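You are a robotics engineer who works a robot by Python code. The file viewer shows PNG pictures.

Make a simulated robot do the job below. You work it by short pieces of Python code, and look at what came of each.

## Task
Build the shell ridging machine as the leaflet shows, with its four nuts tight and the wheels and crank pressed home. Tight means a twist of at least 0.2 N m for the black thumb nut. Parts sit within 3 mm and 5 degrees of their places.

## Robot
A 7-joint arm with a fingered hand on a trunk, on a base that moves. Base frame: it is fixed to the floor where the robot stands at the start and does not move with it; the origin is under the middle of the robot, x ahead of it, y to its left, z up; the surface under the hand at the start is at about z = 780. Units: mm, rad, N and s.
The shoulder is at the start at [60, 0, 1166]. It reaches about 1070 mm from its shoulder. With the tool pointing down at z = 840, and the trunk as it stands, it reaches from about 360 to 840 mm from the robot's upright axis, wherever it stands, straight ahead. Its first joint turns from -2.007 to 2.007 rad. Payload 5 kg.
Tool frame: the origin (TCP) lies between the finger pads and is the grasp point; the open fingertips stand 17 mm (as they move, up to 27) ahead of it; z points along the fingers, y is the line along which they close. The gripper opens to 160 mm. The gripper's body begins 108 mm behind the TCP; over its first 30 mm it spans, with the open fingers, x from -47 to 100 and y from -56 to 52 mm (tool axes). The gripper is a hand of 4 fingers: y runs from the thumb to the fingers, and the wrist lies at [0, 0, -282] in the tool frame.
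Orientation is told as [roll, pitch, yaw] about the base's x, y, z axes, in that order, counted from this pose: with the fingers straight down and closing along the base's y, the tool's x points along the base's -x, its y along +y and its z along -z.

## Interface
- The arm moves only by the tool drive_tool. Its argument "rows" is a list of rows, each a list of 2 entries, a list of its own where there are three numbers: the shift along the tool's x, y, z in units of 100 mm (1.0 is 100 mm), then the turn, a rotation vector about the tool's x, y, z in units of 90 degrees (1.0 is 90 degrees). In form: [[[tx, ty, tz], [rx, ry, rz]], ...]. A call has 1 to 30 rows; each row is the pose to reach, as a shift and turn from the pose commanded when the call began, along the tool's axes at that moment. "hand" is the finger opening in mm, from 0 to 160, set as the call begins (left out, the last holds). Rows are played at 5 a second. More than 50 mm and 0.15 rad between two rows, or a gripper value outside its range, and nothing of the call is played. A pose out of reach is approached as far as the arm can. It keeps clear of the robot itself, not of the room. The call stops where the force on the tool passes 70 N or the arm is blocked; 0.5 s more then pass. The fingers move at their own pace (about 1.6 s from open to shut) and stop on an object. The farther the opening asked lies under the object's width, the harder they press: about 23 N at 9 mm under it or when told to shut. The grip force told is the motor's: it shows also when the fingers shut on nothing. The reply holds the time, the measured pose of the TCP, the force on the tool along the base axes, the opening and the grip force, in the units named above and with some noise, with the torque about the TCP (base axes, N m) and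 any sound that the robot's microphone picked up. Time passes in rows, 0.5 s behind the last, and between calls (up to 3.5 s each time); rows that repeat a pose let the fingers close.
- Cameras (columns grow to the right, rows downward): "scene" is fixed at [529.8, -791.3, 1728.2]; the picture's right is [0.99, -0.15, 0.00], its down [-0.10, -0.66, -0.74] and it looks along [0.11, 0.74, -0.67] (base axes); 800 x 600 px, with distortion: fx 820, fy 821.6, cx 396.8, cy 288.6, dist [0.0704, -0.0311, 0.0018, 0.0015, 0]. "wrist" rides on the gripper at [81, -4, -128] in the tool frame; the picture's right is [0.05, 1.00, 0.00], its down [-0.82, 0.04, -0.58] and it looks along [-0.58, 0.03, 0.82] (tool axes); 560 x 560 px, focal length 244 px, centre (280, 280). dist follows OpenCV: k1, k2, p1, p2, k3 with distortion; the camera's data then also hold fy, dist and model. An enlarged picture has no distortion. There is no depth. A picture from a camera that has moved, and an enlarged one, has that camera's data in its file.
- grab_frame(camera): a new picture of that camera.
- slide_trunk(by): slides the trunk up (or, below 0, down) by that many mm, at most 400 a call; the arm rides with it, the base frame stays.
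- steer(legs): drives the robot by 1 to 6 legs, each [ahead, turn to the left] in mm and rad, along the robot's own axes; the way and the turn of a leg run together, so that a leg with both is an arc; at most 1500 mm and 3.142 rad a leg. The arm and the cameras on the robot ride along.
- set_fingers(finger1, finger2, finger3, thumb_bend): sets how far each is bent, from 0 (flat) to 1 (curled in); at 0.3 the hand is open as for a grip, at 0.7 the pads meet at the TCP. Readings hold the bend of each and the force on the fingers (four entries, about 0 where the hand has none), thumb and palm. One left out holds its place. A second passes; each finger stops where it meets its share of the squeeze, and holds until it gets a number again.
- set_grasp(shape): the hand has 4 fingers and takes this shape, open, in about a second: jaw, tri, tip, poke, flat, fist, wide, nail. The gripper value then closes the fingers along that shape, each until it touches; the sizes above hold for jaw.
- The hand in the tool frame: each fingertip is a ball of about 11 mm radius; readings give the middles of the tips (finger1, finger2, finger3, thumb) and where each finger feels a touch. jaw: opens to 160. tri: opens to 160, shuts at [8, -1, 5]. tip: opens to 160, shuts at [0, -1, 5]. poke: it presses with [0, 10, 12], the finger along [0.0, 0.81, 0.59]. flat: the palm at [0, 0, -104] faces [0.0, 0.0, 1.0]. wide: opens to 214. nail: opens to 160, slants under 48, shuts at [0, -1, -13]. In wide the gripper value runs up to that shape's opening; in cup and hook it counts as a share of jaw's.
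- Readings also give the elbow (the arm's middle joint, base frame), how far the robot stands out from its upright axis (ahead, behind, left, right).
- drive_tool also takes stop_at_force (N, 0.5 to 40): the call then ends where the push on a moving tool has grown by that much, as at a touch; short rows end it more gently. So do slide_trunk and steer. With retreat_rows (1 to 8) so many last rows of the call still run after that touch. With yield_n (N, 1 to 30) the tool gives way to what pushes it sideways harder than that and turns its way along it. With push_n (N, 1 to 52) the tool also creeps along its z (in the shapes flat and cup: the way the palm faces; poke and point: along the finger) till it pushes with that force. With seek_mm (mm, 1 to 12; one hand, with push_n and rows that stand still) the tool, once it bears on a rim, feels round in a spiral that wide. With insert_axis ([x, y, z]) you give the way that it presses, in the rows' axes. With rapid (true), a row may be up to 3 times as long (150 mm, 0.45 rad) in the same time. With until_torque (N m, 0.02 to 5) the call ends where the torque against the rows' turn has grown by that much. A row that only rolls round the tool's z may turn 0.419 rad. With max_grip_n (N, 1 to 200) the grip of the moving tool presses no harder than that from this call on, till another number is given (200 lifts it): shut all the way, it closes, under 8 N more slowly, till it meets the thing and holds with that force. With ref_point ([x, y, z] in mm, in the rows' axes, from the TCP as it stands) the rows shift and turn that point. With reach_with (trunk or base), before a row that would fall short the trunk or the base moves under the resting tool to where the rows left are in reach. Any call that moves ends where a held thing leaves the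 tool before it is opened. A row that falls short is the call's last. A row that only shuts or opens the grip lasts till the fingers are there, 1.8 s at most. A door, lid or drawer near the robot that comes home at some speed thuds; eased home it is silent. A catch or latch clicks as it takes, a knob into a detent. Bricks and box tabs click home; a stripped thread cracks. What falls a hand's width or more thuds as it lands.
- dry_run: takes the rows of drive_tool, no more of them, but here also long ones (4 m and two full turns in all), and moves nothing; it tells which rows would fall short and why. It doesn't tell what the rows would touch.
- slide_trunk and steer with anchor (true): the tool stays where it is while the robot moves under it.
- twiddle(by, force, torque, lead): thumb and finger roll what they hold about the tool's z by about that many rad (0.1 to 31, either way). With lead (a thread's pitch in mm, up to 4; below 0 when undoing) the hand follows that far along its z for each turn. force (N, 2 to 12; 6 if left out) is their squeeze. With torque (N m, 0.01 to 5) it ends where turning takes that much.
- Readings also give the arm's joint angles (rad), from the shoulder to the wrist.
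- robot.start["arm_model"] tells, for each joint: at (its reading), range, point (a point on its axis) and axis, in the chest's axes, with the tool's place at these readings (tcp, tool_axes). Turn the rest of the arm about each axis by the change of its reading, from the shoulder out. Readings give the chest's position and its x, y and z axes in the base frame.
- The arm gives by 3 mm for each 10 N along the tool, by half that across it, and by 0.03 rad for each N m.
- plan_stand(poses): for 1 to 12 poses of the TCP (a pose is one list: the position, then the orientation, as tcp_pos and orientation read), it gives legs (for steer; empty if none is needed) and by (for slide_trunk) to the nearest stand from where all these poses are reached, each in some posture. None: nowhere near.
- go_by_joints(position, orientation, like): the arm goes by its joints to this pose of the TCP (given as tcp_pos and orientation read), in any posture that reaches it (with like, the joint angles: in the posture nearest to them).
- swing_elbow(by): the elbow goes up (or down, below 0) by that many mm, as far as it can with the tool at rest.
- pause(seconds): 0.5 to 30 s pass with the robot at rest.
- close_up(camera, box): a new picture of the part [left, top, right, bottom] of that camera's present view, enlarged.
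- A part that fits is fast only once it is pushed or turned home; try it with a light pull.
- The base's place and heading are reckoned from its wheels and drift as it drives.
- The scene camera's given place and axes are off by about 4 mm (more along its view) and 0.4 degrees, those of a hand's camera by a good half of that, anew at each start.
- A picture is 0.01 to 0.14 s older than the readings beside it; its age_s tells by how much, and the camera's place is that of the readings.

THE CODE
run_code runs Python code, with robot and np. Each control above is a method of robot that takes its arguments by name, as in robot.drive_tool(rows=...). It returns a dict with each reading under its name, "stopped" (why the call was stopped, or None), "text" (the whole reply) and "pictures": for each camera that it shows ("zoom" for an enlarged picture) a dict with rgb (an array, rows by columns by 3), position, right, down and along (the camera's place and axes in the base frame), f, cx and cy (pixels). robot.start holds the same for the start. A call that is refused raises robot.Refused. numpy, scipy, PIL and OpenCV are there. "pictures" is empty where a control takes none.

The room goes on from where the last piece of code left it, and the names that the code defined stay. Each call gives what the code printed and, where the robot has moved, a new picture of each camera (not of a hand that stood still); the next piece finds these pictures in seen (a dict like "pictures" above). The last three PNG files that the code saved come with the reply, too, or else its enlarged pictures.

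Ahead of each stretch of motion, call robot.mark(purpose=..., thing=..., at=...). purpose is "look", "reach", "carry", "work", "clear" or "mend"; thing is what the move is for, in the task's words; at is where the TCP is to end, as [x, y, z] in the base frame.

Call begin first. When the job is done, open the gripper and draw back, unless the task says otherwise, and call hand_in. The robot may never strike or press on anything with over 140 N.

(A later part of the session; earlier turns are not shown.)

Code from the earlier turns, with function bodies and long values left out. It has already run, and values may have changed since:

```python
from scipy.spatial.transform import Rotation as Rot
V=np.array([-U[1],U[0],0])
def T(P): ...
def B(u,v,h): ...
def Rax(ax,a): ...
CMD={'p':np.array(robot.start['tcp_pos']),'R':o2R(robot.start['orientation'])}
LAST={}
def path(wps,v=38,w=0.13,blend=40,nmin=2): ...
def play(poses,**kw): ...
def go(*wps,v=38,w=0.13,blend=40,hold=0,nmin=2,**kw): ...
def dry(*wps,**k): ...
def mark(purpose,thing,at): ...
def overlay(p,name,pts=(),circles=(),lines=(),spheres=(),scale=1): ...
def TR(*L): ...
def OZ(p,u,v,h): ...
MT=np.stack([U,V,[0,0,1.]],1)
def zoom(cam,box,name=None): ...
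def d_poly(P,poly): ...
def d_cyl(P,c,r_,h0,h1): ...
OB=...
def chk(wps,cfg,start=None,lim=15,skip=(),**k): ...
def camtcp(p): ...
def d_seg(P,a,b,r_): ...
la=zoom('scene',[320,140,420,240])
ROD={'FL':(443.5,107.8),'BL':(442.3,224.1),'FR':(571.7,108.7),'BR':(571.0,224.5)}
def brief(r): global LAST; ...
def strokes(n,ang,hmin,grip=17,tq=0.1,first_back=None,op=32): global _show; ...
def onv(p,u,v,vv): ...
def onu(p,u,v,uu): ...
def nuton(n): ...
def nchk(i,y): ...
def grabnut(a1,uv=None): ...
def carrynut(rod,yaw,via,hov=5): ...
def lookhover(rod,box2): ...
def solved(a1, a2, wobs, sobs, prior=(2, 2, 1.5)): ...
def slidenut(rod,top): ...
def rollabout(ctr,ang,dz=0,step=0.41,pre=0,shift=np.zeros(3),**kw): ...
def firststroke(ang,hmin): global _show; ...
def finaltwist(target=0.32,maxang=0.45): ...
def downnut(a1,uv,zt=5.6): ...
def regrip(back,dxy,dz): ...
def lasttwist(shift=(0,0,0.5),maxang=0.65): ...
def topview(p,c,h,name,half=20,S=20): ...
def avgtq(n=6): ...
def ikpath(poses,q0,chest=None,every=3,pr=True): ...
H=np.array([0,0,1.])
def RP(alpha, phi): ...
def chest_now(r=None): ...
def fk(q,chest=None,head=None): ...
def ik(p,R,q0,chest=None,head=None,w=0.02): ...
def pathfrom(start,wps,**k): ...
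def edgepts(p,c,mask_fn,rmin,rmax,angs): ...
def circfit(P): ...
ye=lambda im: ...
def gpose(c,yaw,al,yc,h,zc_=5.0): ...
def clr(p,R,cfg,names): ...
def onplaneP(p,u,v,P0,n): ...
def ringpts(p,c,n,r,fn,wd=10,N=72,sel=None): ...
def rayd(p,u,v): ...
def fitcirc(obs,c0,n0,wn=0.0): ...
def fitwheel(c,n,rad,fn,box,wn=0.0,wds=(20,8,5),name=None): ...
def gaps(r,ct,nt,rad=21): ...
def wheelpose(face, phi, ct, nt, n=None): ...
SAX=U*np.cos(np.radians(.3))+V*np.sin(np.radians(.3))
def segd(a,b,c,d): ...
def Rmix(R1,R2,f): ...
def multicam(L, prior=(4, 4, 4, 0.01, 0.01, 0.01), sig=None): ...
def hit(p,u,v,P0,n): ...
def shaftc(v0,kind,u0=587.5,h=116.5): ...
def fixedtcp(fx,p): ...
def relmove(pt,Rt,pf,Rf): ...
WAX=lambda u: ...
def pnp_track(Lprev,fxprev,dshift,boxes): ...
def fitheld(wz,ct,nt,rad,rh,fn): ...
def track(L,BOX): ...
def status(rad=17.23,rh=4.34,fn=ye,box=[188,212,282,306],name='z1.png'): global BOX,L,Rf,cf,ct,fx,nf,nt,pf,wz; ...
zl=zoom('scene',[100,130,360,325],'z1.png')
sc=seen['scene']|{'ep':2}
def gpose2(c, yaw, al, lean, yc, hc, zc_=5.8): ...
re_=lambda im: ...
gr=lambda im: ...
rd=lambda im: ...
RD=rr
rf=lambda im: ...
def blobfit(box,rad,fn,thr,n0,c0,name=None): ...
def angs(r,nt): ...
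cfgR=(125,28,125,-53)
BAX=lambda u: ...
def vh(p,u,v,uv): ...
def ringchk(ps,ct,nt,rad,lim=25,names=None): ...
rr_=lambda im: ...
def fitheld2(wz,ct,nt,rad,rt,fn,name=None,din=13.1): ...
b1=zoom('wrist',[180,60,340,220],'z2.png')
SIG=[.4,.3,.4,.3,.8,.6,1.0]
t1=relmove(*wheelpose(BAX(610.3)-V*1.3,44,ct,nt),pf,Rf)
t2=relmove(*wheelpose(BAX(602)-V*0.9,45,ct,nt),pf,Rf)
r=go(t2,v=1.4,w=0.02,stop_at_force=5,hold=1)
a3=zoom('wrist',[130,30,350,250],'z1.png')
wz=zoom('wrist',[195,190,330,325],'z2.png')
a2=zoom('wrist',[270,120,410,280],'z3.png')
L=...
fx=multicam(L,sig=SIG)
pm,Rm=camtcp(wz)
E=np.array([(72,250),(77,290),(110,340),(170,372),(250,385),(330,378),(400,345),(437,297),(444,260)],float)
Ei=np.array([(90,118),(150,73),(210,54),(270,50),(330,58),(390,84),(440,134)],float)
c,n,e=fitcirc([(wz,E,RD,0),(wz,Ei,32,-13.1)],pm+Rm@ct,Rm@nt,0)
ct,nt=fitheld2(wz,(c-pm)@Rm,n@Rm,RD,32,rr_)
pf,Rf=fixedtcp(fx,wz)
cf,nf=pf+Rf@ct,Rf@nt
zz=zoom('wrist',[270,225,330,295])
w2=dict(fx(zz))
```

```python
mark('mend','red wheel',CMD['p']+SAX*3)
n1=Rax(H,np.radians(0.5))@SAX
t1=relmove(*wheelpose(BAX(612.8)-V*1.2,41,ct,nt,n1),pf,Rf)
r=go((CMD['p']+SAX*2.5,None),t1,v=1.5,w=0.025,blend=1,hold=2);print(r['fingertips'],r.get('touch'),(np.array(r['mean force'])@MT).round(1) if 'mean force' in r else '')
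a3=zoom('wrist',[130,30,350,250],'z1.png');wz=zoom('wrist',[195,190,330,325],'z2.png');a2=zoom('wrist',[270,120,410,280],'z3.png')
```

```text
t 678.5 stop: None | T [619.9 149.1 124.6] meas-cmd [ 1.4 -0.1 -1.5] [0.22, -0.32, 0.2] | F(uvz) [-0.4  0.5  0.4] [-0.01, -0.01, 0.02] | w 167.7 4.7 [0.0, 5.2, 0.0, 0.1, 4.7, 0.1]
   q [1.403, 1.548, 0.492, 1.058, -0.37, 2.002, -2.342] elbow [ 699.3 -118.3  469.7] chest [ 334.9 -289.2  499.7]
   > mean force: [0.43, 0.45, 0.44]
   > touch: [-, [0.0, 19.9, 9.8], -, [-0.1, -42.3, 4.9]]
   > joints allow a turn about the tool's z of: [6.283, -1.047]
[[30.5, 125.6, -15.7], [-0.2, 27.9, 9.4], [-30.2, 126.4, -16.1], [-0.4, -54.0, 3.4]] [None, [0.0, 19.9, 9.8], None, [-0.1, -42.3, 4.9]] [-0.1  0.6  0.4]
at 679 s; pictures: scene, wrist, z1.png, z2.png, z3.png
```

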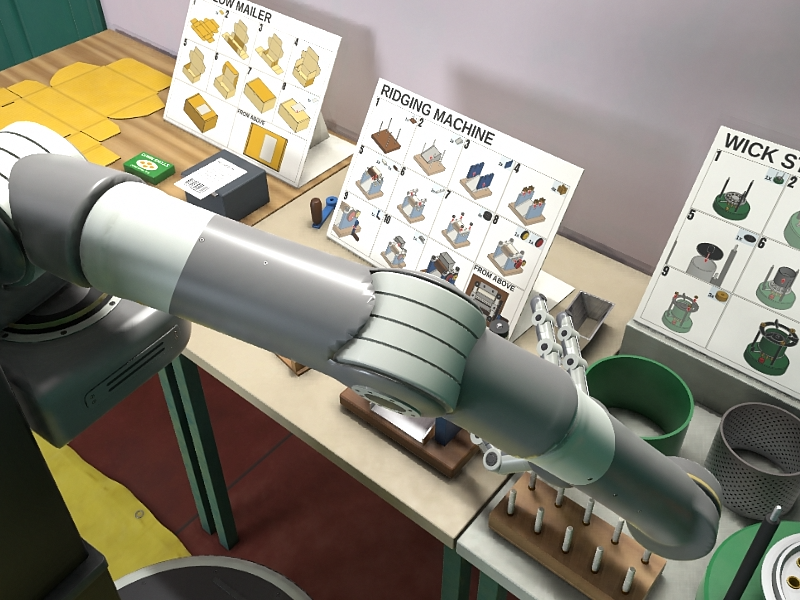

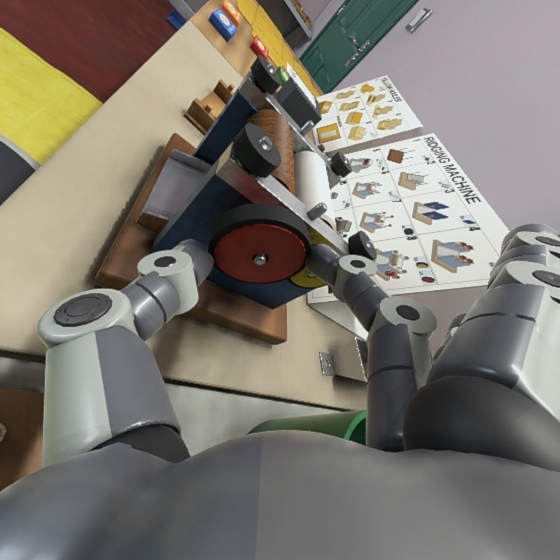

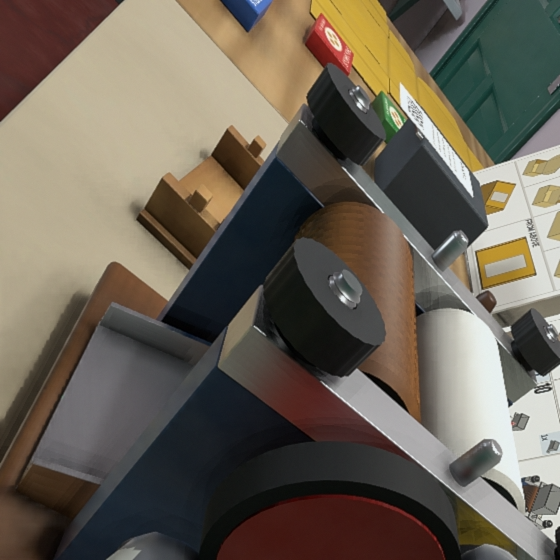

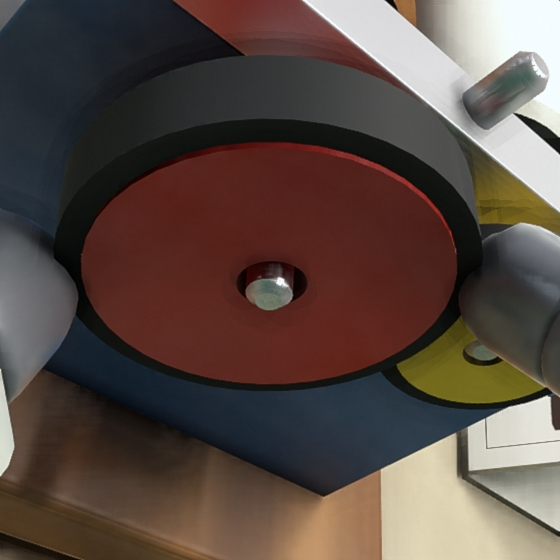

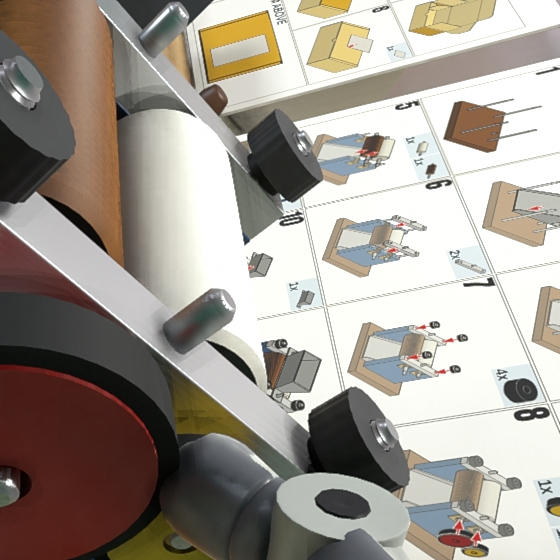

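```python
L=[(a3,B(*ROD['FL'],157),363,97),(a3,B(*ROD['FR'],157),351,285),(a2,B(*ROD['BL'],157),307,143),(a2,B(*ROD['BR'],157),390,431),(a2,B(571.4,166.6,151.3),225,302),(a3,B(580.7,96.8,124.5),220,368),(wz,B(580.0,236.5,24.5),324,495)]
fx=multicam(L,sig=SIG)
def refit(E,Ei,name=None):
    global ct,nt,pf,Rf,cf,nf
    pm,Rm=camtcp(wz)
    c,n,e=fitcirc([(wz,np.array(E,float),RD,0),(wz,np.array(Ei,float),32,-13.1)],pm+Rm@ct,Rm@nt,0)
    ct,nt=fitheld2(wz,(c-pm)@Rm,n@Rm,RD,32,rr_,name)
    pf,Rf=fixedtcp(fx,wz);cf,nf=pf+Rf@ct,Rf@nt
    print('face',T(cf).round(2),'n',(nf@MT).round(3).tolist(),'inner',T(cf-nf*14.3).round(2),'tcp',T(pf).round(1))
refit([(82,262),(90,300),(120,341),(180,372),(260,384),(340,376),(410,343),(447,300),(457,262)],[(100,123),(160,76),(220,58),(280,55),(340,64),(400,91),(450,138)],'z1.png')
print('tip',hit(fx(wz),270,296,B(0,0,116.9),H).round(1),'wtip',hit(fx(wz),486,351,B(0,0,116.9),H).round(1))
```

```text
cam shift [1.3, -0.73, -0.08] [-0.02, 0.15, 0.11] res/sig [0.9 0.8 1.2 0.3 1.2 0.9 1.5]
held [1.99, -10.89, 5.7] [-0.362, 0.072, -0.929] 0.131
face [614.7 140.1 117.6] n [0.997, 0.071, 0.02] inner [600.5 139.1 117.3] tcp [620.8 148.2 124.8]
tip [616.5 140.4 116.9] wtip [599.1 193.2 116.9]
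at 679 s; pictures: z1.png
```

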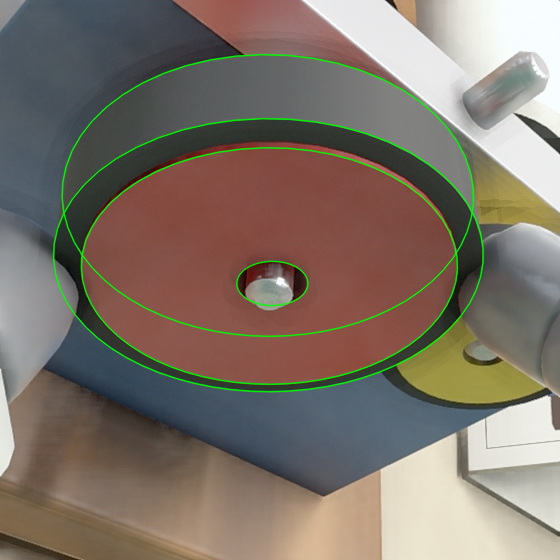

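```python
mark('work','red wheel',CMD['p']-SAX*15)
t1=relmove(*wheelpose(BAX(611)-V*0.1,41.5,ct,nt,Rax(H,np.radians(2.8))@SAX),pf,Rf);t2=relmove(*wheelpose(BAX(604.5)-V*0.4,43,ct,nt,Rax(H,np.radians(0.8))@SAX),pf,Rf)
r=go(t1,t2,v=1.3,w=0.02,blend=1,stop_at_force=5,hold=1);print(r['fingertips'],r.get('touch'))
a3=zoom('wrist',[130,30,350,250],'z1.png');wz=zoom('wrist',[195,190,330,325],'z2.png');a2=zoom('wrist',[270,120,410,280],'z3.png')
```

```text
t 680.4 stop: stopped in row 7: the force on the tool changed by as much as was asked; the commanded pose now lies on the row's line, as far along as the tool got | T [615.8 147.6 124.6] meas-cmd [0. 0. 0.] [0.0, 0.0, 0.0] | F(uvz) [ 1.2 -0.3  0.4] [-0.0, 0.03, -0.02] | w 166.8 4.7 [0.0, 5.4, 0.0, 0.0, 5.0, 0.0]
   q [1.429, 1.56, 0.504, 1.079, -0.342, 1.984, -2.356] elbow [ 704.  -129.5  466.8] chest [ 335.1 -289.4  499.7]
   > touch: [-, [0.1, 20.6, 10.2], -, [0.0, -42.1, 4.7]]
   > joints allow a turn about the tool's z of: [6.283, -1.047]
[[30.5, 125.6, -15.7], [0.4, 28.8, 9.8], [-30.2, 126.4, -16.1], [-0.5, -52.3, 2.9]] [None, [0.1, 20.6, 10.2], None, [0.0, -42.1, 4.7]]
at 680 s; pictures: scene, wrist, z1.png, z2.png, z3.png
```

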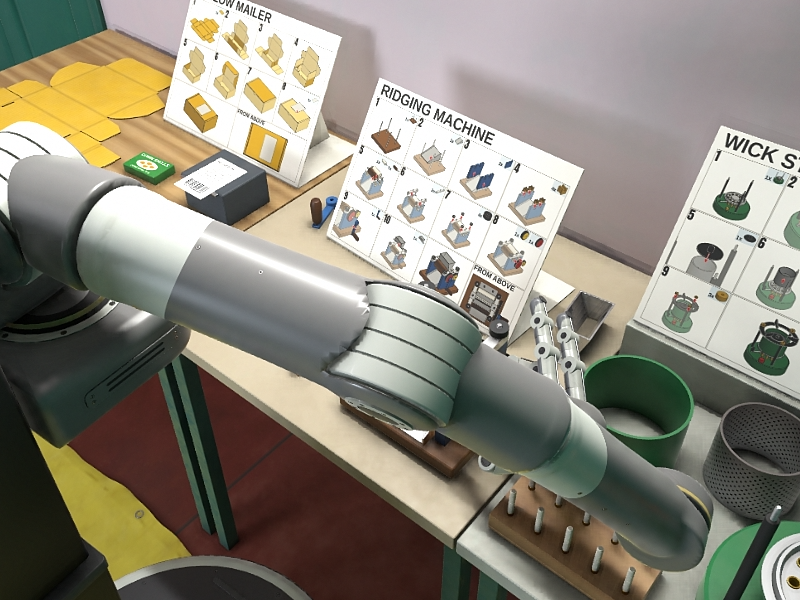

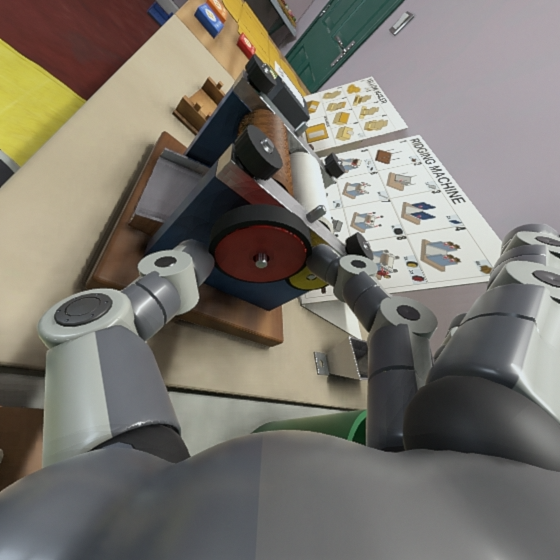

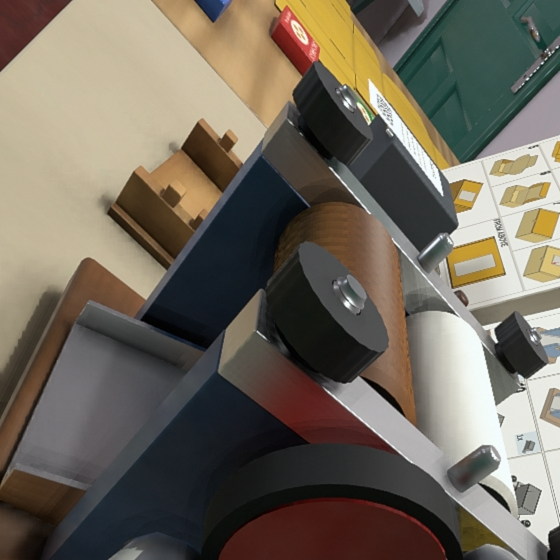

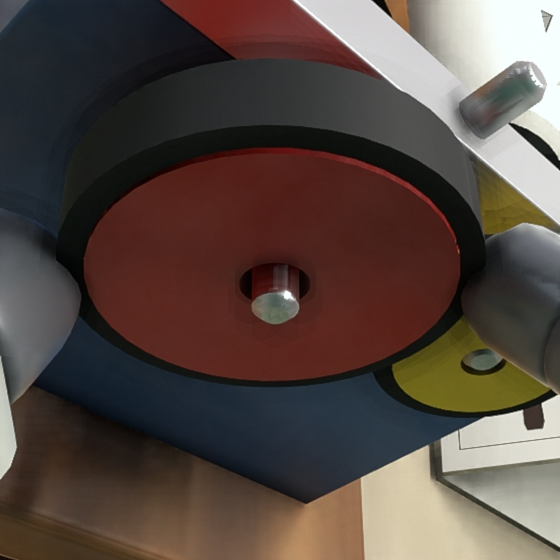

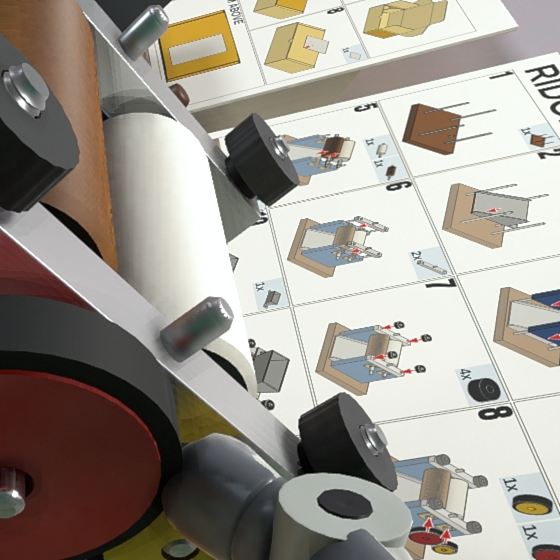

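```python
L=[(a3,B(*ROD['FL'],157),350,96),(a3,B(*ROD['FR'],157),355,290),(a2,B(*ROD['BL'],157),284,145),(a2,B(*ROD['BR'],157),378,437),(a2,B(571.4,166.6,151.3),222,311),(a3,B(580.7,96.8,124.5),219,372),(wz,B(580.0,236.5,24.5),307,502)]
fx=multicam(L,sig=SIG)
refit([(84,262),(92,300),(122,339),(182,369),(262,380),(342,373),(412,341),(450,300),(460,262)],[(100,127),(160,80),(220,62),(280,58),(340,66),(400,93),(450,138)],'z1.png')
print('tip',hit(fx(wz),275,312,B(0,0,116.9),H).round(1),'wtip',hit(fx(wz),485,360,B(0,0,116.9),H).round(1))
zz=zoom('wrist',[280,250,335,305]);w2=dict(fx(zz));w2['rgb']=np.clip(255*(np.asarray(zz['rgb'])/255.)**0.5,0,255)
overlay(w2,'z2.png',circles=[(WAX(599.4),SAX,17.23),(WAX(599.4),SAX,4.34),(WAX(598.4),SAX,21),(cf-nf*13.1,nf,32),(cf-nf,nf,32)],scale=1.4)
```

```text
cam shift [2.34, -0.07, -0.48] [-0.09, 0.07, -0.02] res/sig [0.8 0.3 0.1 0.8 1.1 1.3 1.4]
held [1.99, -10.51, 5.42] [-0.392, 0.069, -0.917] 0.102
face [611.8 139.9 117.1] n [0.998, 0.057, -0.027] inner [597.6 139.1 117.5] tcp [618.1 147.4 124.1]
tip [616.8 140.3 116.9] wtip [598.5 194.6 116.9]
at 680 s; pictures: z1.png, z2.png
```

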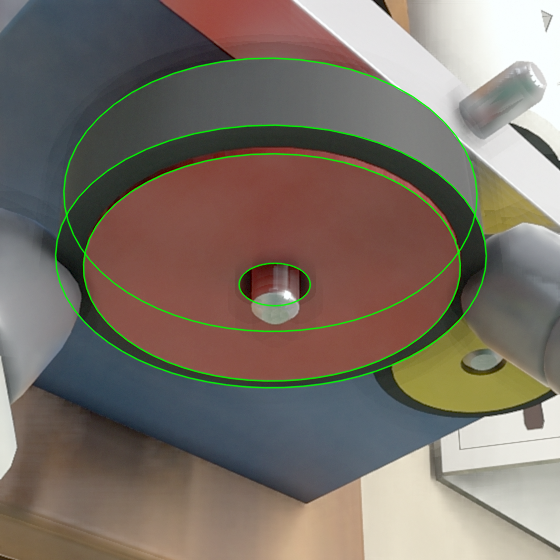

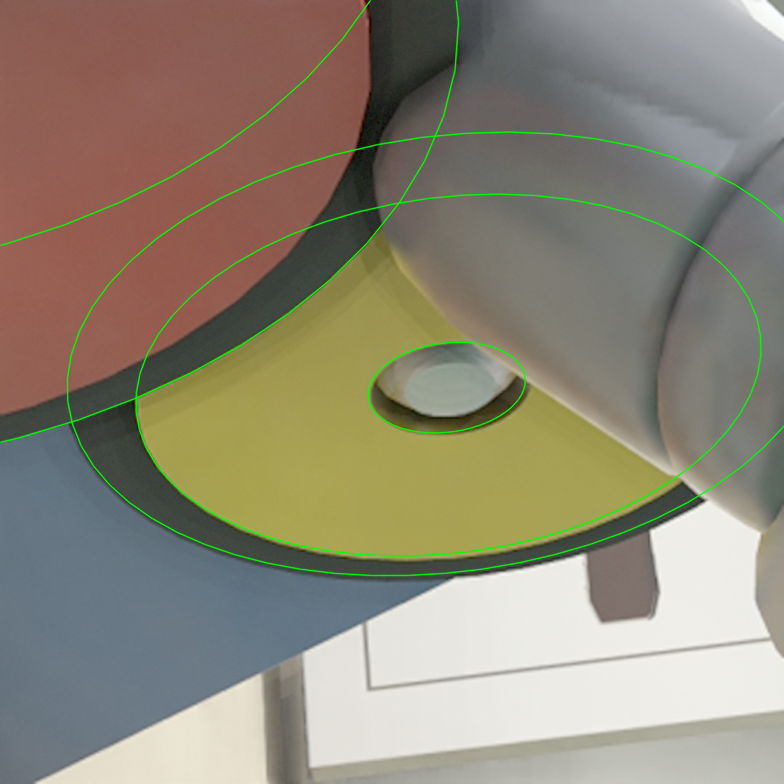

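```python
t1=relmove(*wheelpose(BAX(611.2)+V*0.35,42,ct,nt,Rax(H,np.radians(1.2))@SAX),pf,Rf);t2=relmove(*wheelpose(BAX(603.5)+V*0.2,43.5,ct,nt,Rax(H,np.radians(0.6))@SAX),pf,Rf)
r=go(t1,v=1.0,w=0.02,nmin=2)
r=go(t2,v=1.3,w=0.02,stop_at_force=5.5,hold=1);print(r['fingertips'],r.get('touch'))
a3=zoom('wrist',[130,30,350,250],'z1.png');wz=zoom('wrist',[195,190,330,325],'z2.png');a2=zoom('wrist',[270,120,410,280],'z3.png')
```

```text
t 681.8 stop: None | T [615.9 150.1 124.6] meas-cmd [0.7 1.9 0. ] [-0.09, 0.16, 0.05] | F(uvz) [ 0.4 -1.3  1.5] [-0.01, -0.02, 0.0] | w 168.4 4.4 [0.1, 4.4, 0.0, 0.0, 4.5, 0.1]
   q [1.447, 1.532, 0.504, 1.133, -0.291, 1.902, -2.327] elbow [ 707.3 -133.4  478.7] chest [ 334.8 -289.3  499.7]
   > touch: [-, [-0.4, 20.4, 9.7], -, [0.3, -43.0, 7.1]]
   > joints allow a turn about the tool's z of: [6.283, -1.047]
t 683.9 stop: None | T [607.8 148.9 124. ] meas-cmd [ 0.2  1.1 -0.8] [0.04, -0.18, -0.13] | F(uvz) [ 1.4 -2.   4. ] [-0.06, 0.01, 0.03] | w 167.6 4.7 [0.0, 5.5, 0.0, 0.0, 4.3, 0.0]
   q [1.466, 1.522, 0.511, 1.183, -0.26, 1.85, -2.332] elbow [ 709.3 -140.4  484.6] chest [ 334.8 -289.7  499.8]
   > touch: [-, [-0.3, 20.2, 10.5], -, [-0.5, -41.7, 5.5]]
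   > joints allow a turn about the tool's z of: [6.283, -1.047]
[[30.5, 125.6, -15.7], [-0.3, 28.3, 9.5], [-30.2, 126.4, -16.1], [-0.6, -52.8, 4.2]] [None, [-0.3, 20.2, 10.5], None, [-0.5, -41.7, 5.5]]
at 684 s; pictures: scene, wrist, z1.png, z2.png, z3.png
```

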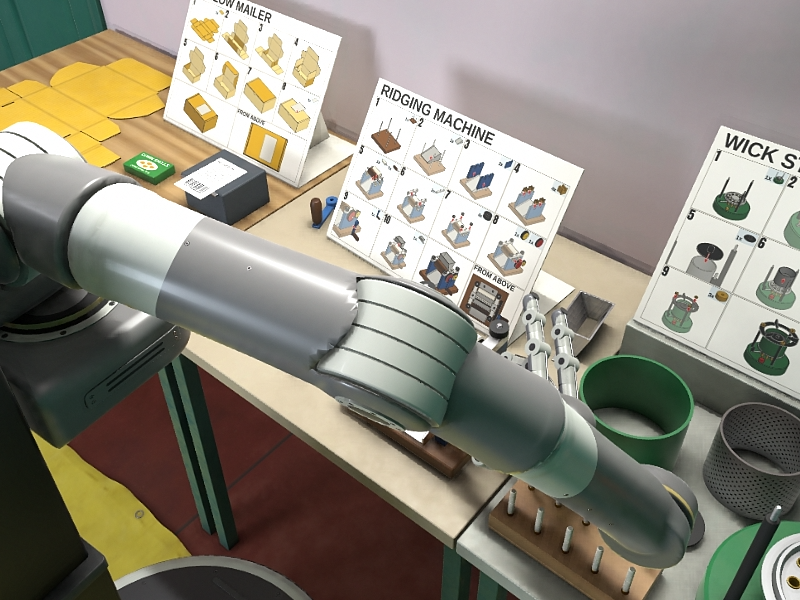

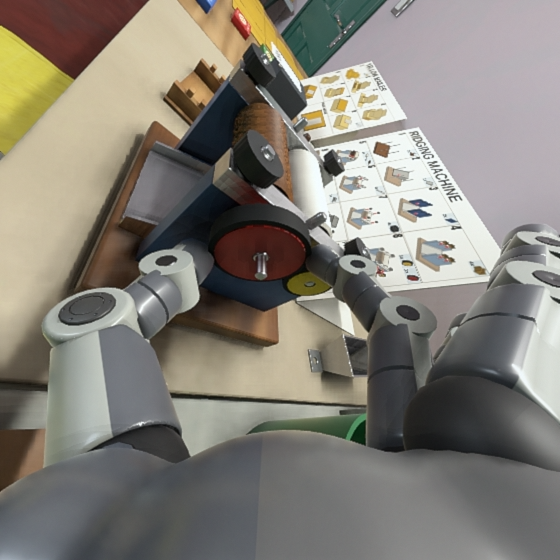

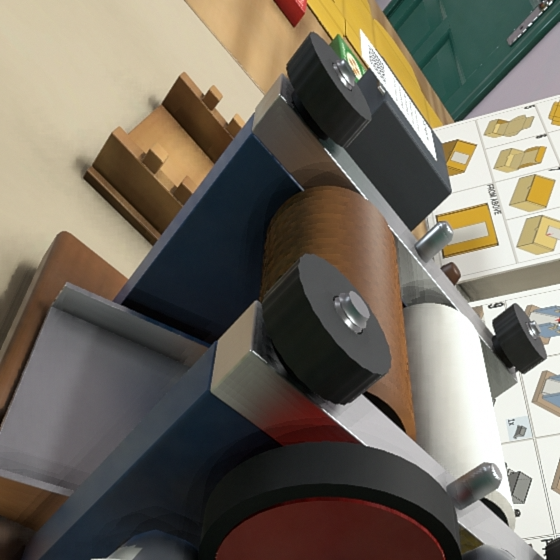

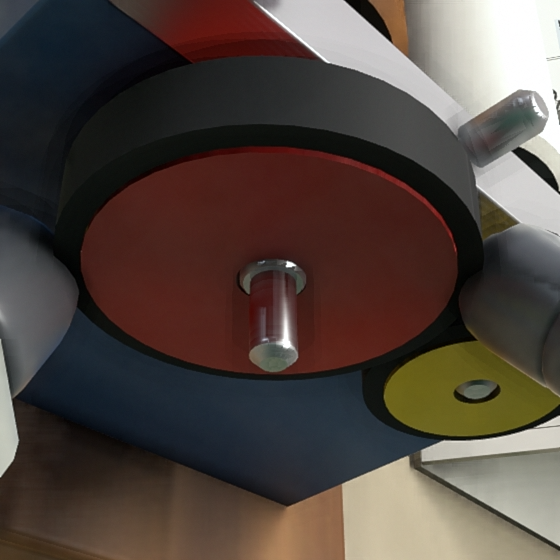

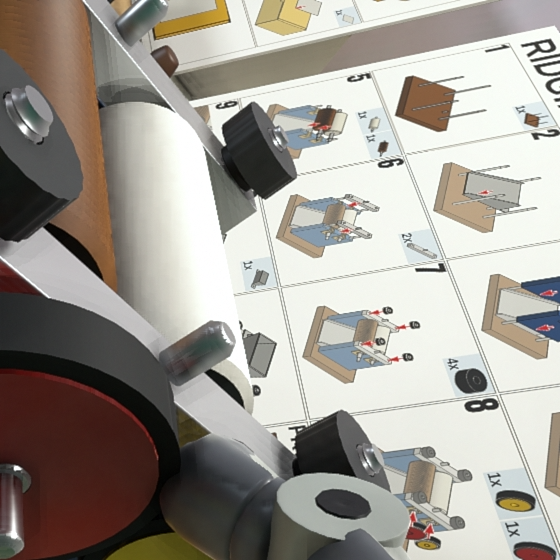

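```python
p0=CMD['p']+H*1.4-V*0.7
r=go((p0-SAX*1.0,None),(p0-SAX*5.5,None),v=1.1,blend=0,hold=2);print(r['fingertips'],r.get('touch'))
wz=zoom('wrist',[195,190,350,345],'z2.png')
```

```text
t 686.0 stop: None | T [604.4 147.  126.5] meas-cmd [ 2.3 -0.   0.4] [0.06, -0.16, -0.19] | F(uvz) [5.4 0.3 0.9] [-0.02, 0.01, 0.0] | w 168.5 5.5 [0.0, 5.6, 0.0, 0.0, 5.1, 0.1]
   q [1.471, 1.51, 0.513, 1.21, -0.248, 1.827, -2.325] elbow [ 708.7 -145.2  487.8] chest [ 335.4 -289.3  499.7]
   > mean force: [3.86, -4.66, 2.02]
   > touch: [-, [-0.2, 19.3, 9.3], -, [-0.1, -43.0, 4.2]]
   > joints allow a turn about the tool's z of: [6.283, -1.047]
   > heard: snap
[[30.5, 125.6, -15.7], [-0.3, 28.3, 9.5], [-30.2, 126.4, -16.1], [-0.1, -54.0, 4.0]] [None, [-0.2, 19.3, 9.3], None, [-0.1, -43.0, 4.2]]
at 686 s; pictures: scene, wrist, z2.png
```

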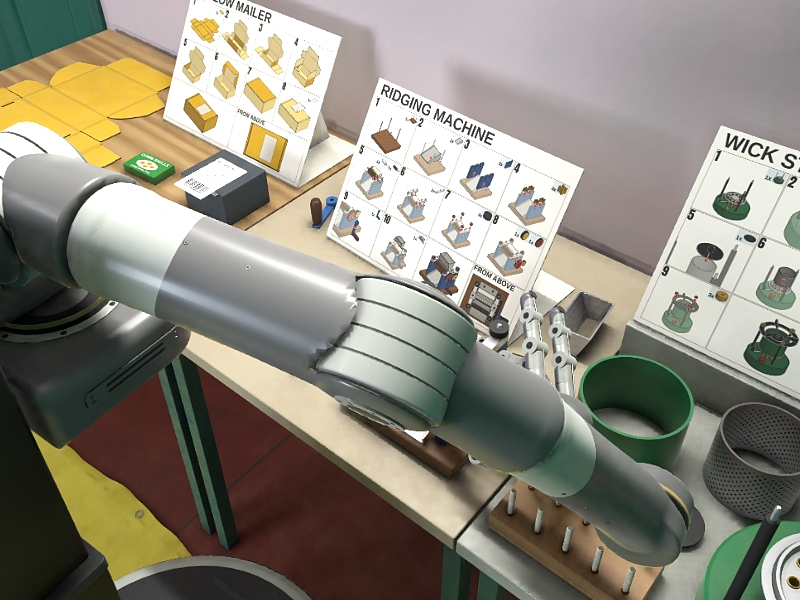

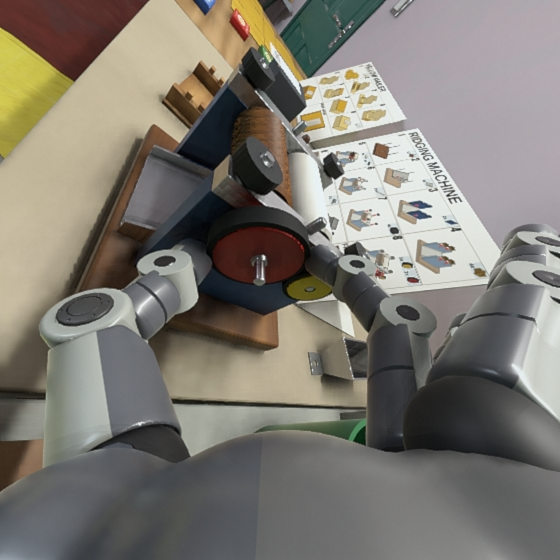

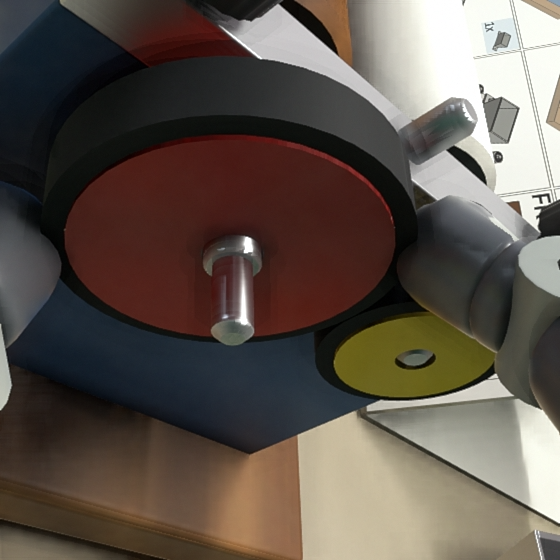

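```python
r=go((CMD['p']+SAX*8.0,None),v=1.7,hold=2);print(r['fingertips'],r.get('touch'),(np.array(r['mean force'])@MT).round(1))
wz=zoom('wrist',[195,190,350,345],'z2.png')
```

```text
t 687.9 stop: None | T [608.9 147.1 124.4] meas-cmd [-1.2  0.1 -1.8] [0.05, 0.08, -0.16] | F(uvz) [-3.1 -0.7  1.5] [-0.01, 0.09, -0.03] | w 168.1 4.1 [0.1, 4.7, 0.0, 0.0, 4.1, 0.1]
   q [1.47, 1.52, 0.511, 1.183, -0.262, 1.854, -2.332] elbow [ 710.9 -142.2  484.1] chest [ 334.6 -289.3  499.7]
   > mean force: [-2.12, 2.0, 0.94]
   > touch: [-, [-0.3, 20.0, 10.1], -, [0.3, -42.9, 4.9]]
   > joints allow a turn about the tool's z of: [6.283, -1.047]
[[30.5, 125.6, -15.7], [-0.3, 28.3, 9.5], [-30.2, 126.4, -16.1], [0.7, -53.2, 4.1]] [None, [-0.3, 20.0, 10.1], None, [0.3, -42.9, 4.9]] [-2.9 -0.3  0.9]
at 688 s; pictures: scene, wrist, z2.png
```

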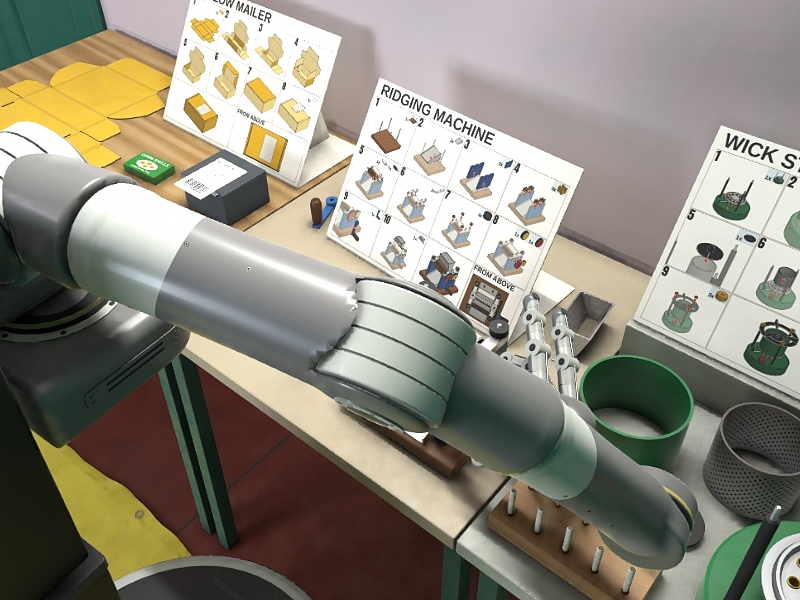

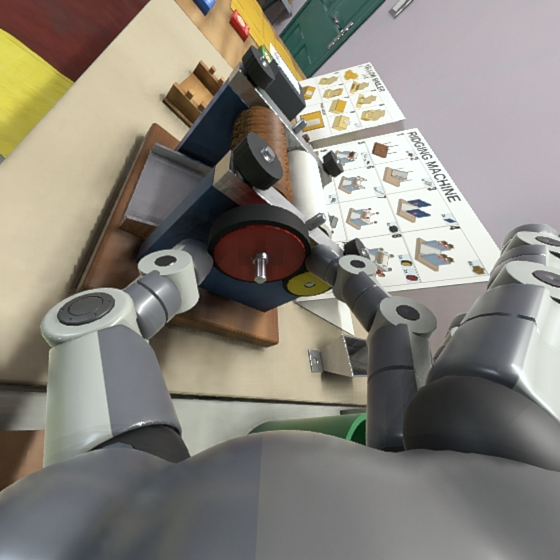

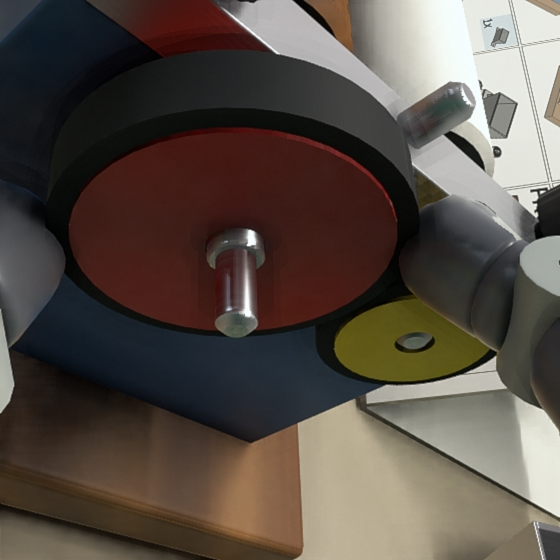

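```python
OB['redw']=lambda P:d_seg(P,(586,140.3,116.9),(601,140.4,116.9),32)
print('hub',OZ(la,170,359,14).round(1),OZ(zl,711,215,14).round(1),'handle foot',[OZ(la,82,497,h).round(1) for h in (6,8,10)],'top',[OZ(la,73,354,h).round(1) for h in (56,58,60,62)])
X,e=TR((la,73,354),(b1,423,170));print('top tri',T(X).round(1),e)
print('arm end',OZ(la,52,513,6).round(1),OZ(la,94,524,6).round(1),'handle width',np.linalg.norm(OZ(la,39,400,45)-OZ(la,110,400,45)).round(1))
```

```text
hub [ 46.7 428.2  14. ] [ 46.3 427.5  14. ] handle foot [array([ 68.5, 365. ,   6. ]), array([ 70.5, 363.2,   8. ]), array([ 72.5, 361.4,  10. ])] top [array([ 64.6, 370.1,  56. ]), array([ 66.7, 368.2,  58. ]), array([ 68.7, 366.3,  60. ]), array([ 70.8, 364.4,  62. ])]
top tri [ 68.5 363.1  58.1] [3.73, 3.73]
arm end [ 67.2 353.1   6. ] [ 81.1 357.5   6. ] handle width 21.8
at 688 s; pictures: none, as the robot has not moved
```

```python
HC=np.array([69.5,364.5]);HUB=np.array([46.4,428.0])
OB['handle']=lambda P:d_cyl(P,HC,10.8,0,61);OB['hub']=lambda P:d_cyl(P,HUB,12.5,0,14.5)
OB['mleaf']=lambda P:d_poly(P,[(-48,432,0),(-470,432,0),(-470,580,265),(-48,580,265)])-6
pc,Rc=gpose2(HC,-70,32,0,-1,35,5.0);print(T(pc))
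cfgC=(124,35,124,-37)
print({k:v for k,v in clr(pc,Rc,cfgC,list(OB)).items() if v[0]<30},{k:v for k,v in clr(pc,Rc,(95,20,95,-22),list(OB)).items() if v[0]<30})
R0_=CMD['R'];print(np.degrees(Rot.from_matrix(Rc@R0_.T).magnitude()))
Rup=wheelpose(BAX(600),38,ct,np.array([-0.52,0.05,-0.853]))[1]
w0=[(CMD['p']+SAX*17+H*4,Rmix(R0_,Rup,0.6)),(CMD['p']+SAX*24+H*60,Rup)]
w1=[(B(600,170,262),Rmix(Rup,Rc,0.25)),(B(300,230,275),Rmix(Rup,Rc,0.7)),(B(75,335,165),Rc),(pc+H*45,Rc)]
chk(w0,(124,59,124,-61),lim=20,blend=8)
chk(w1+[(pc,Rc)],cfgC,start=w0[-1],lim=25,blend=50)
ps=path(w0+w1,v=44,w=0.14,blend=40);print(len(ps));dry(*(w0+w1))
Q=ikpath(ps,np.array(LAST['joint angles']),chest_now(),every=3)
# placing
ctc=(B(*HUB,14.3)-pc)@Rc;ntc=H@Rc;print('hub in tool',ctc.round(1),ntc.round(2))
for phi in (0,10,20,30):
    for uf in (638,616):
        p,R=wheelpose(BAX(uf),phi,ctc,ntc);q,e=ik(p,R,np.array([1.45,1.5,0.5,1.2,-0.2,1.7,-1.8]))
        print(phi,uf,T(p).round(),q.round(1),T(fk(q)[2][5]).round(),{k:v for k,v in clr(p,R,(95,20,95,-22),list(OB)).items() if v[0]<25})
```

```text
[ 66.7 364.5  39.2]
{'table': (23.4, 'f2'), 'disp': (26.3, 'cam'), 'handle': (12.7, 'thumb'), 'hub': (16.9, 'f2'), 'mleaf': (18.0, 'f1')} {'table': (8.5, 'f1'), 'leaf': (27.9, 'thumb'), 'disp': (26.3, 'cam'), 'handle': (-2.3, 'thumb'), 'hub': (15.7, 'f1')}
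102.3360379809289
clear: {'plateR': (11.1, 'thumb', [612.0, 147.0, 127.0]), 'rodFR': (16.5, 'thumb', [612.0, 147.0, 127.0]), 'wick': (9.9, 'palm', [612.0, 147.0, 127.0]), 'yellow': (19.1, 'f2', [612.0, 147.0, 127.0]), 'redw': (5.0, 'thumb', [612.0, 147.0, 127.0])}
clear: {'redw': (20.7, 'thumb', [634.0, 148.0, 187.0]), 'handle': (12.7, 'thumb', [67.0, 365.0, 59.0]), 'mleaf': (18.0, 'f1', [67.0, 365.0, 39.0]), 'hub': (16.9, 'f2', [67.0, 365.0, 39.0]), 'table': (23.4, 'f2', [67.0, 365.0, 39.0])}
22
25 every row is in reach

[617. 147. 128.] [ 1.5  1.5  0.5  1.2 -0.2  1.8 -2.3] e0.0 elb [ 703. -147.  496.] wr [873.  56. 202.]
[622. 155. 212.] [ 1.5  1.1  0.5  1.6 -0.   1.5 -2.1] e0.0 elb [ 679. -162.  639.] wr [844.  52. 351.]
[552. 180. 264.] [ 1.4  0.7  0.5  2.   0.2  0.9 -1.8] e0.0 elb [ 579. -151.  780.] wr [700.  78. 481.]
[424. 205. 270.] [ 1.1  0.4  0.6  2.3  0.4  0.4 -1.4] e0.0 elb [ 457. -119.  844.] wr [496. 112. 526.]
[298. 233. 270.] [-0.2  0.3 -0.2  2.3 -0.1  0.3 -0.2] e0.1 elb [289. -84. 855.] wr [284. 154. 540.]
[188. 282. 220.] [-0.7  0.7 -0.4  2.  -0.3  0.6  0.1] e0.0 elb [145. -39. 782.] wr [110. 216. 483.]
[ 84. 333. 162.] [-0.8  1.1 -0.5  1.4 -0.5  1.1  0.1] e0.0 elb [ 51.  -5. 653.] wr [-55. 282. 402.]
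[ 67. 365.  84.] [-0.8  1.3 -0.4  1.1 -0.4  1.1  0.1] e0.0 elb [ 45.  28. 569.] wr [-74. 313. 323.]
hub in tool [11.  66.6 22.6] [-0.5  0.  -0.8]
0 638 [663.  74. 120.] [ 1.3  1.3  0.3  1.2 -0.5  1.9 -1.7] [902.  75. 269.] {'srod': (4.6, 'wrist')}
0 616 [641.  74. 120.] [ 1.4  1.3  0.3  1.3 -0.4  1.8 -1.7] [880.  75. 269.] {'tipB': (23.9, 'f1'), 'yellow': (13.7, 'f1'), 'redw': (10.5, 'f1')}
10 638 [663.  75. 108.] [ 1.4  1.4  0.4  1.2 -0.4  1.8 -1.8] [902.  50. 255.] {'srod': (4.4, 'wrist')}
10 616 [641.  75. 108.] [ 1.4  1.3  0.4  1.3 -0.4  1.7 -1.8] [880.  50. 255.] {'tipB': (23.8, 'f1'), 'yellow': (18.2, 'f1'), 'redw': (10.5, 'f1')}
20 638 [663.  77.  97.] [ 1.5  1.4  0.4  1.2 -0.4  1.7 -1.9] [902.  27. 237.] {'wick': (24.1, 'thumb'), 'srod': (9.0, 'wrist')}
20 616 [641.  77.  97.] [ 1.5  1.4  0.4  1.3 -0.4  1.7 -1.9] [880.  27. 237.] {'tipB': (23.7, 'f1'), 'yellow': (23.4, 'f1'), 'redw': (10.5, 'f1')}
30 638 [663.  82.  86.] [ 1.5  1.5  0.5  1.2 -0.4  1.7 -2.1] [903.   8. 215.] {'wick': (12.6, 'palm'), 'srod': (18.9, 'wrist')}
30 616 [641.  82.  86.] [ 1.6  1.4  0.5  1.3 -0.3  1.6 -2. ] [881.   8. 215.] {'wick': (12.7, 'block'), 'tipB': (23.6, 'f1'), 'redw': (10.5, 'f1')}
at 688 s; pictures: scene, wrist
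```

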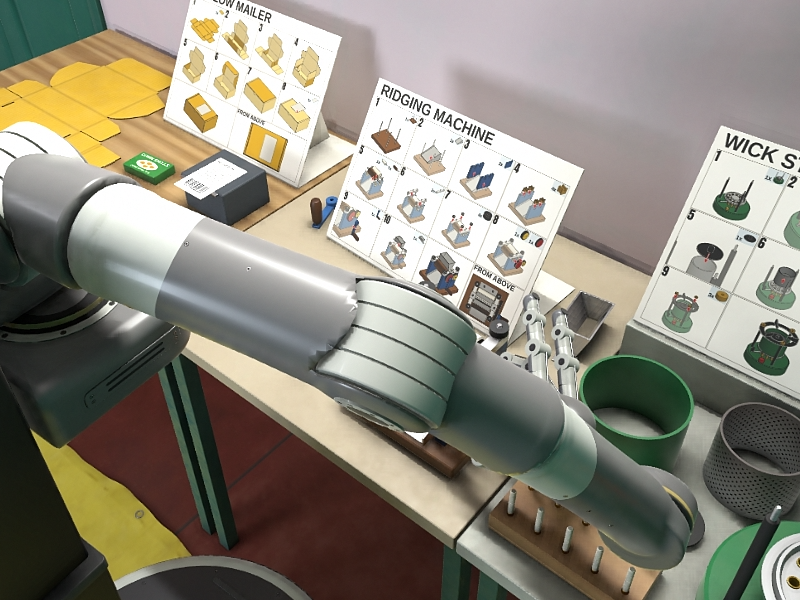

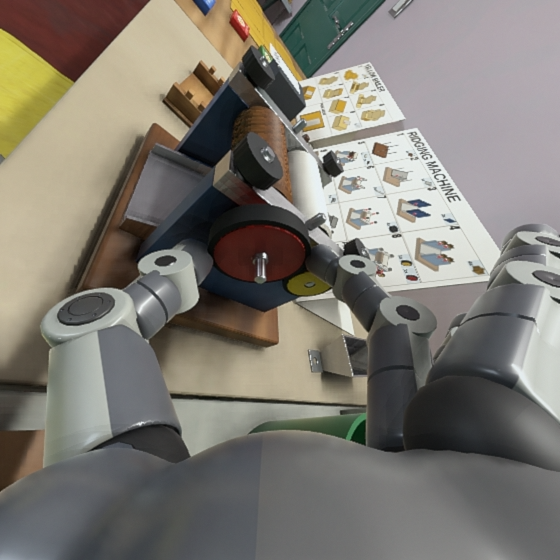

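```python
print('mailer corner',OZ(zl,608,182,0).round(),OZ(sc,340,38,264.5).round())
w1=[(B(600,185,262),Rmix(Rup,Rc,0.25)),(B(310,300,262),Rmix(Rup,Rc,0.7)),(B(85,345,165),Rc),(pc+H*42,Rc)]
m=chk(w1+[(pc,Rc)],cfgC,start=w0[-1],lim=25,blend=50)
mark('clear','red wheel',w0[-1][0])
ps=[(CMD['p'],CMD['R'])]+path(w0,v=16,w=0.06,blend=8)
r=play(ps,hand=96,max_grip_n=200)
if m>10 and not r['stopped']:
    mark('reach','crank',pc)
    r=go(*w1,v=44,w=0.14,blend=50,hand=50);print(r['fingertips'])
    cz=zoom('wrist',[230,110,430,310],'z1.png');sz=zoom('scene',[285,175,355,245],'z2.png')
```

```text
mailer corner [-44. 425.  -0.] [-46. 568. 264.]
clear: {'redw': (20.7, 'thumb', [634.0, 148.0, 187.0]), 'leaf': (6.4, 'f3', [127.0, 337.0, 183.0]), 'handle': (12.7, 'thumb', [67.0, 365.0, 59.0]), 'mleaf': (18.0, 'f1', [67.0, 365.0, 39.0]), 'hub': (16.9, 'f2', [67.0, 365.0, 39.0]), 'table': (23.4, 'f2', [67.0, 365.0, 39.0])}
t 691.9 stop: None | T [635.5 147.5 187. ] meas-cmd [1.4 0.3 0.9] [0.17, 0.08, 0.07] | F(uvz) [-0.2  0.3  0.1] [0.02, -0.01, -0.02] | w 99.5 0.0 [0.1, 0.1, 0.1, 0.1, 0.0, 0.0]
   q [1.508, 1.283, 0.496, 1.374, -0.136, 1.684, -2.161] elbow [ 703.5 -161.   574.8] chest [ 334.9 -289.2  499.7]
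   > joints allow a turn about the tool's z of: [6.283, -1.396]
at 692 s; pictures: scene, wrist
```

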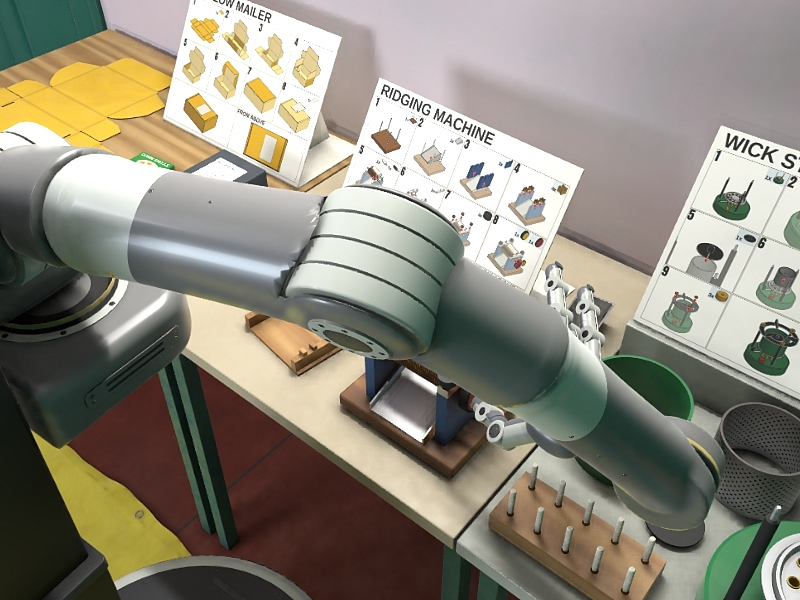

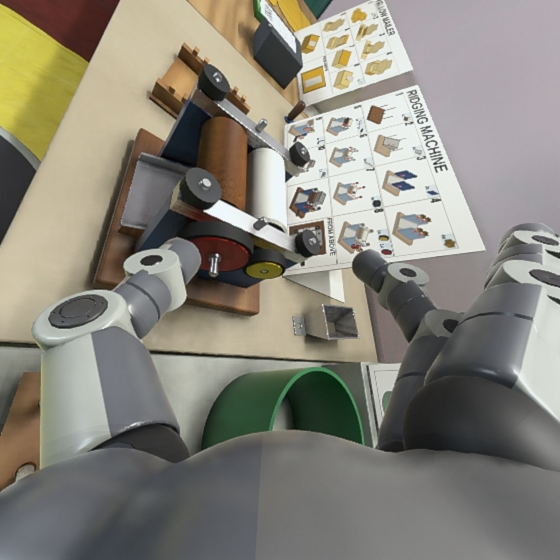

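```python
w1=[(B(590,175,262),Rmix(Rup,Rc,0.25)),(B(310,265,268),Rmix(Rup,Rc,0.7)),(B(68,328,185),Rc),(pc+H*42,Rc)]
m=chk(w1+[(pc,Rc)],cfgC,lim=28,blend=45)
if m>12:
    mark('reach','crank',pc)
    r=go(*w1,v=44,w=0.14,blend=45,hand=50);print(r['fingertips'])
    cz=zoom('wrist',[230,110,430,310],'z1.png');sz=zoom('scene',[285,175,355,245],'z2.png')
```

```text
clear: {'redw': (20.6, 'thumb', [633.0, 148.0, 187.0]), 'handle': (12.7, 'thumb', [67.0, 365.0, 59.0]), 'mleaf': (18.0, 'f1', [67.0, 365.0, 39.0]), 'hub': (16.9, 'f2', [67.0, 365.0, 39.0]), 'table': (23.4, 'f2', [67.0, 365.0, 39.0]), 'disp': (26.3, 'cam', [67.0, 365.0, 39.0])}
t 697.0 stop: None | T [ 66.9 363.6  78.1] meas-cmd [ 0.2 -0.9 -3.1] [0.23, -0.33, -0.16] | F(uvz) [ 0.7 -0.5 -0.2] [-0.02, 0.01, 0.05] | w 50.5 0.1 [0.1, 0.1, 0.0, 0.1, 0.1, 0.0]
   q [-0.628, 1.271, -0.134, 1.131, -0.808, 1.155, 0.321] elbow [ 92.5  64.2 577.2] chest [ 334.4 -289.3  500.3]
   > joints allow a turn about the tool's z of: [3.491, -3.316]
[[29.9, 124.0, -13.7], [0.0, 34.3, 5.5], [-30.0, 125.0, -15.2], [-0.4, -38.0, 3.6]]
at 697 s; pictures: scene, wrist, z1.png, z2.png
```

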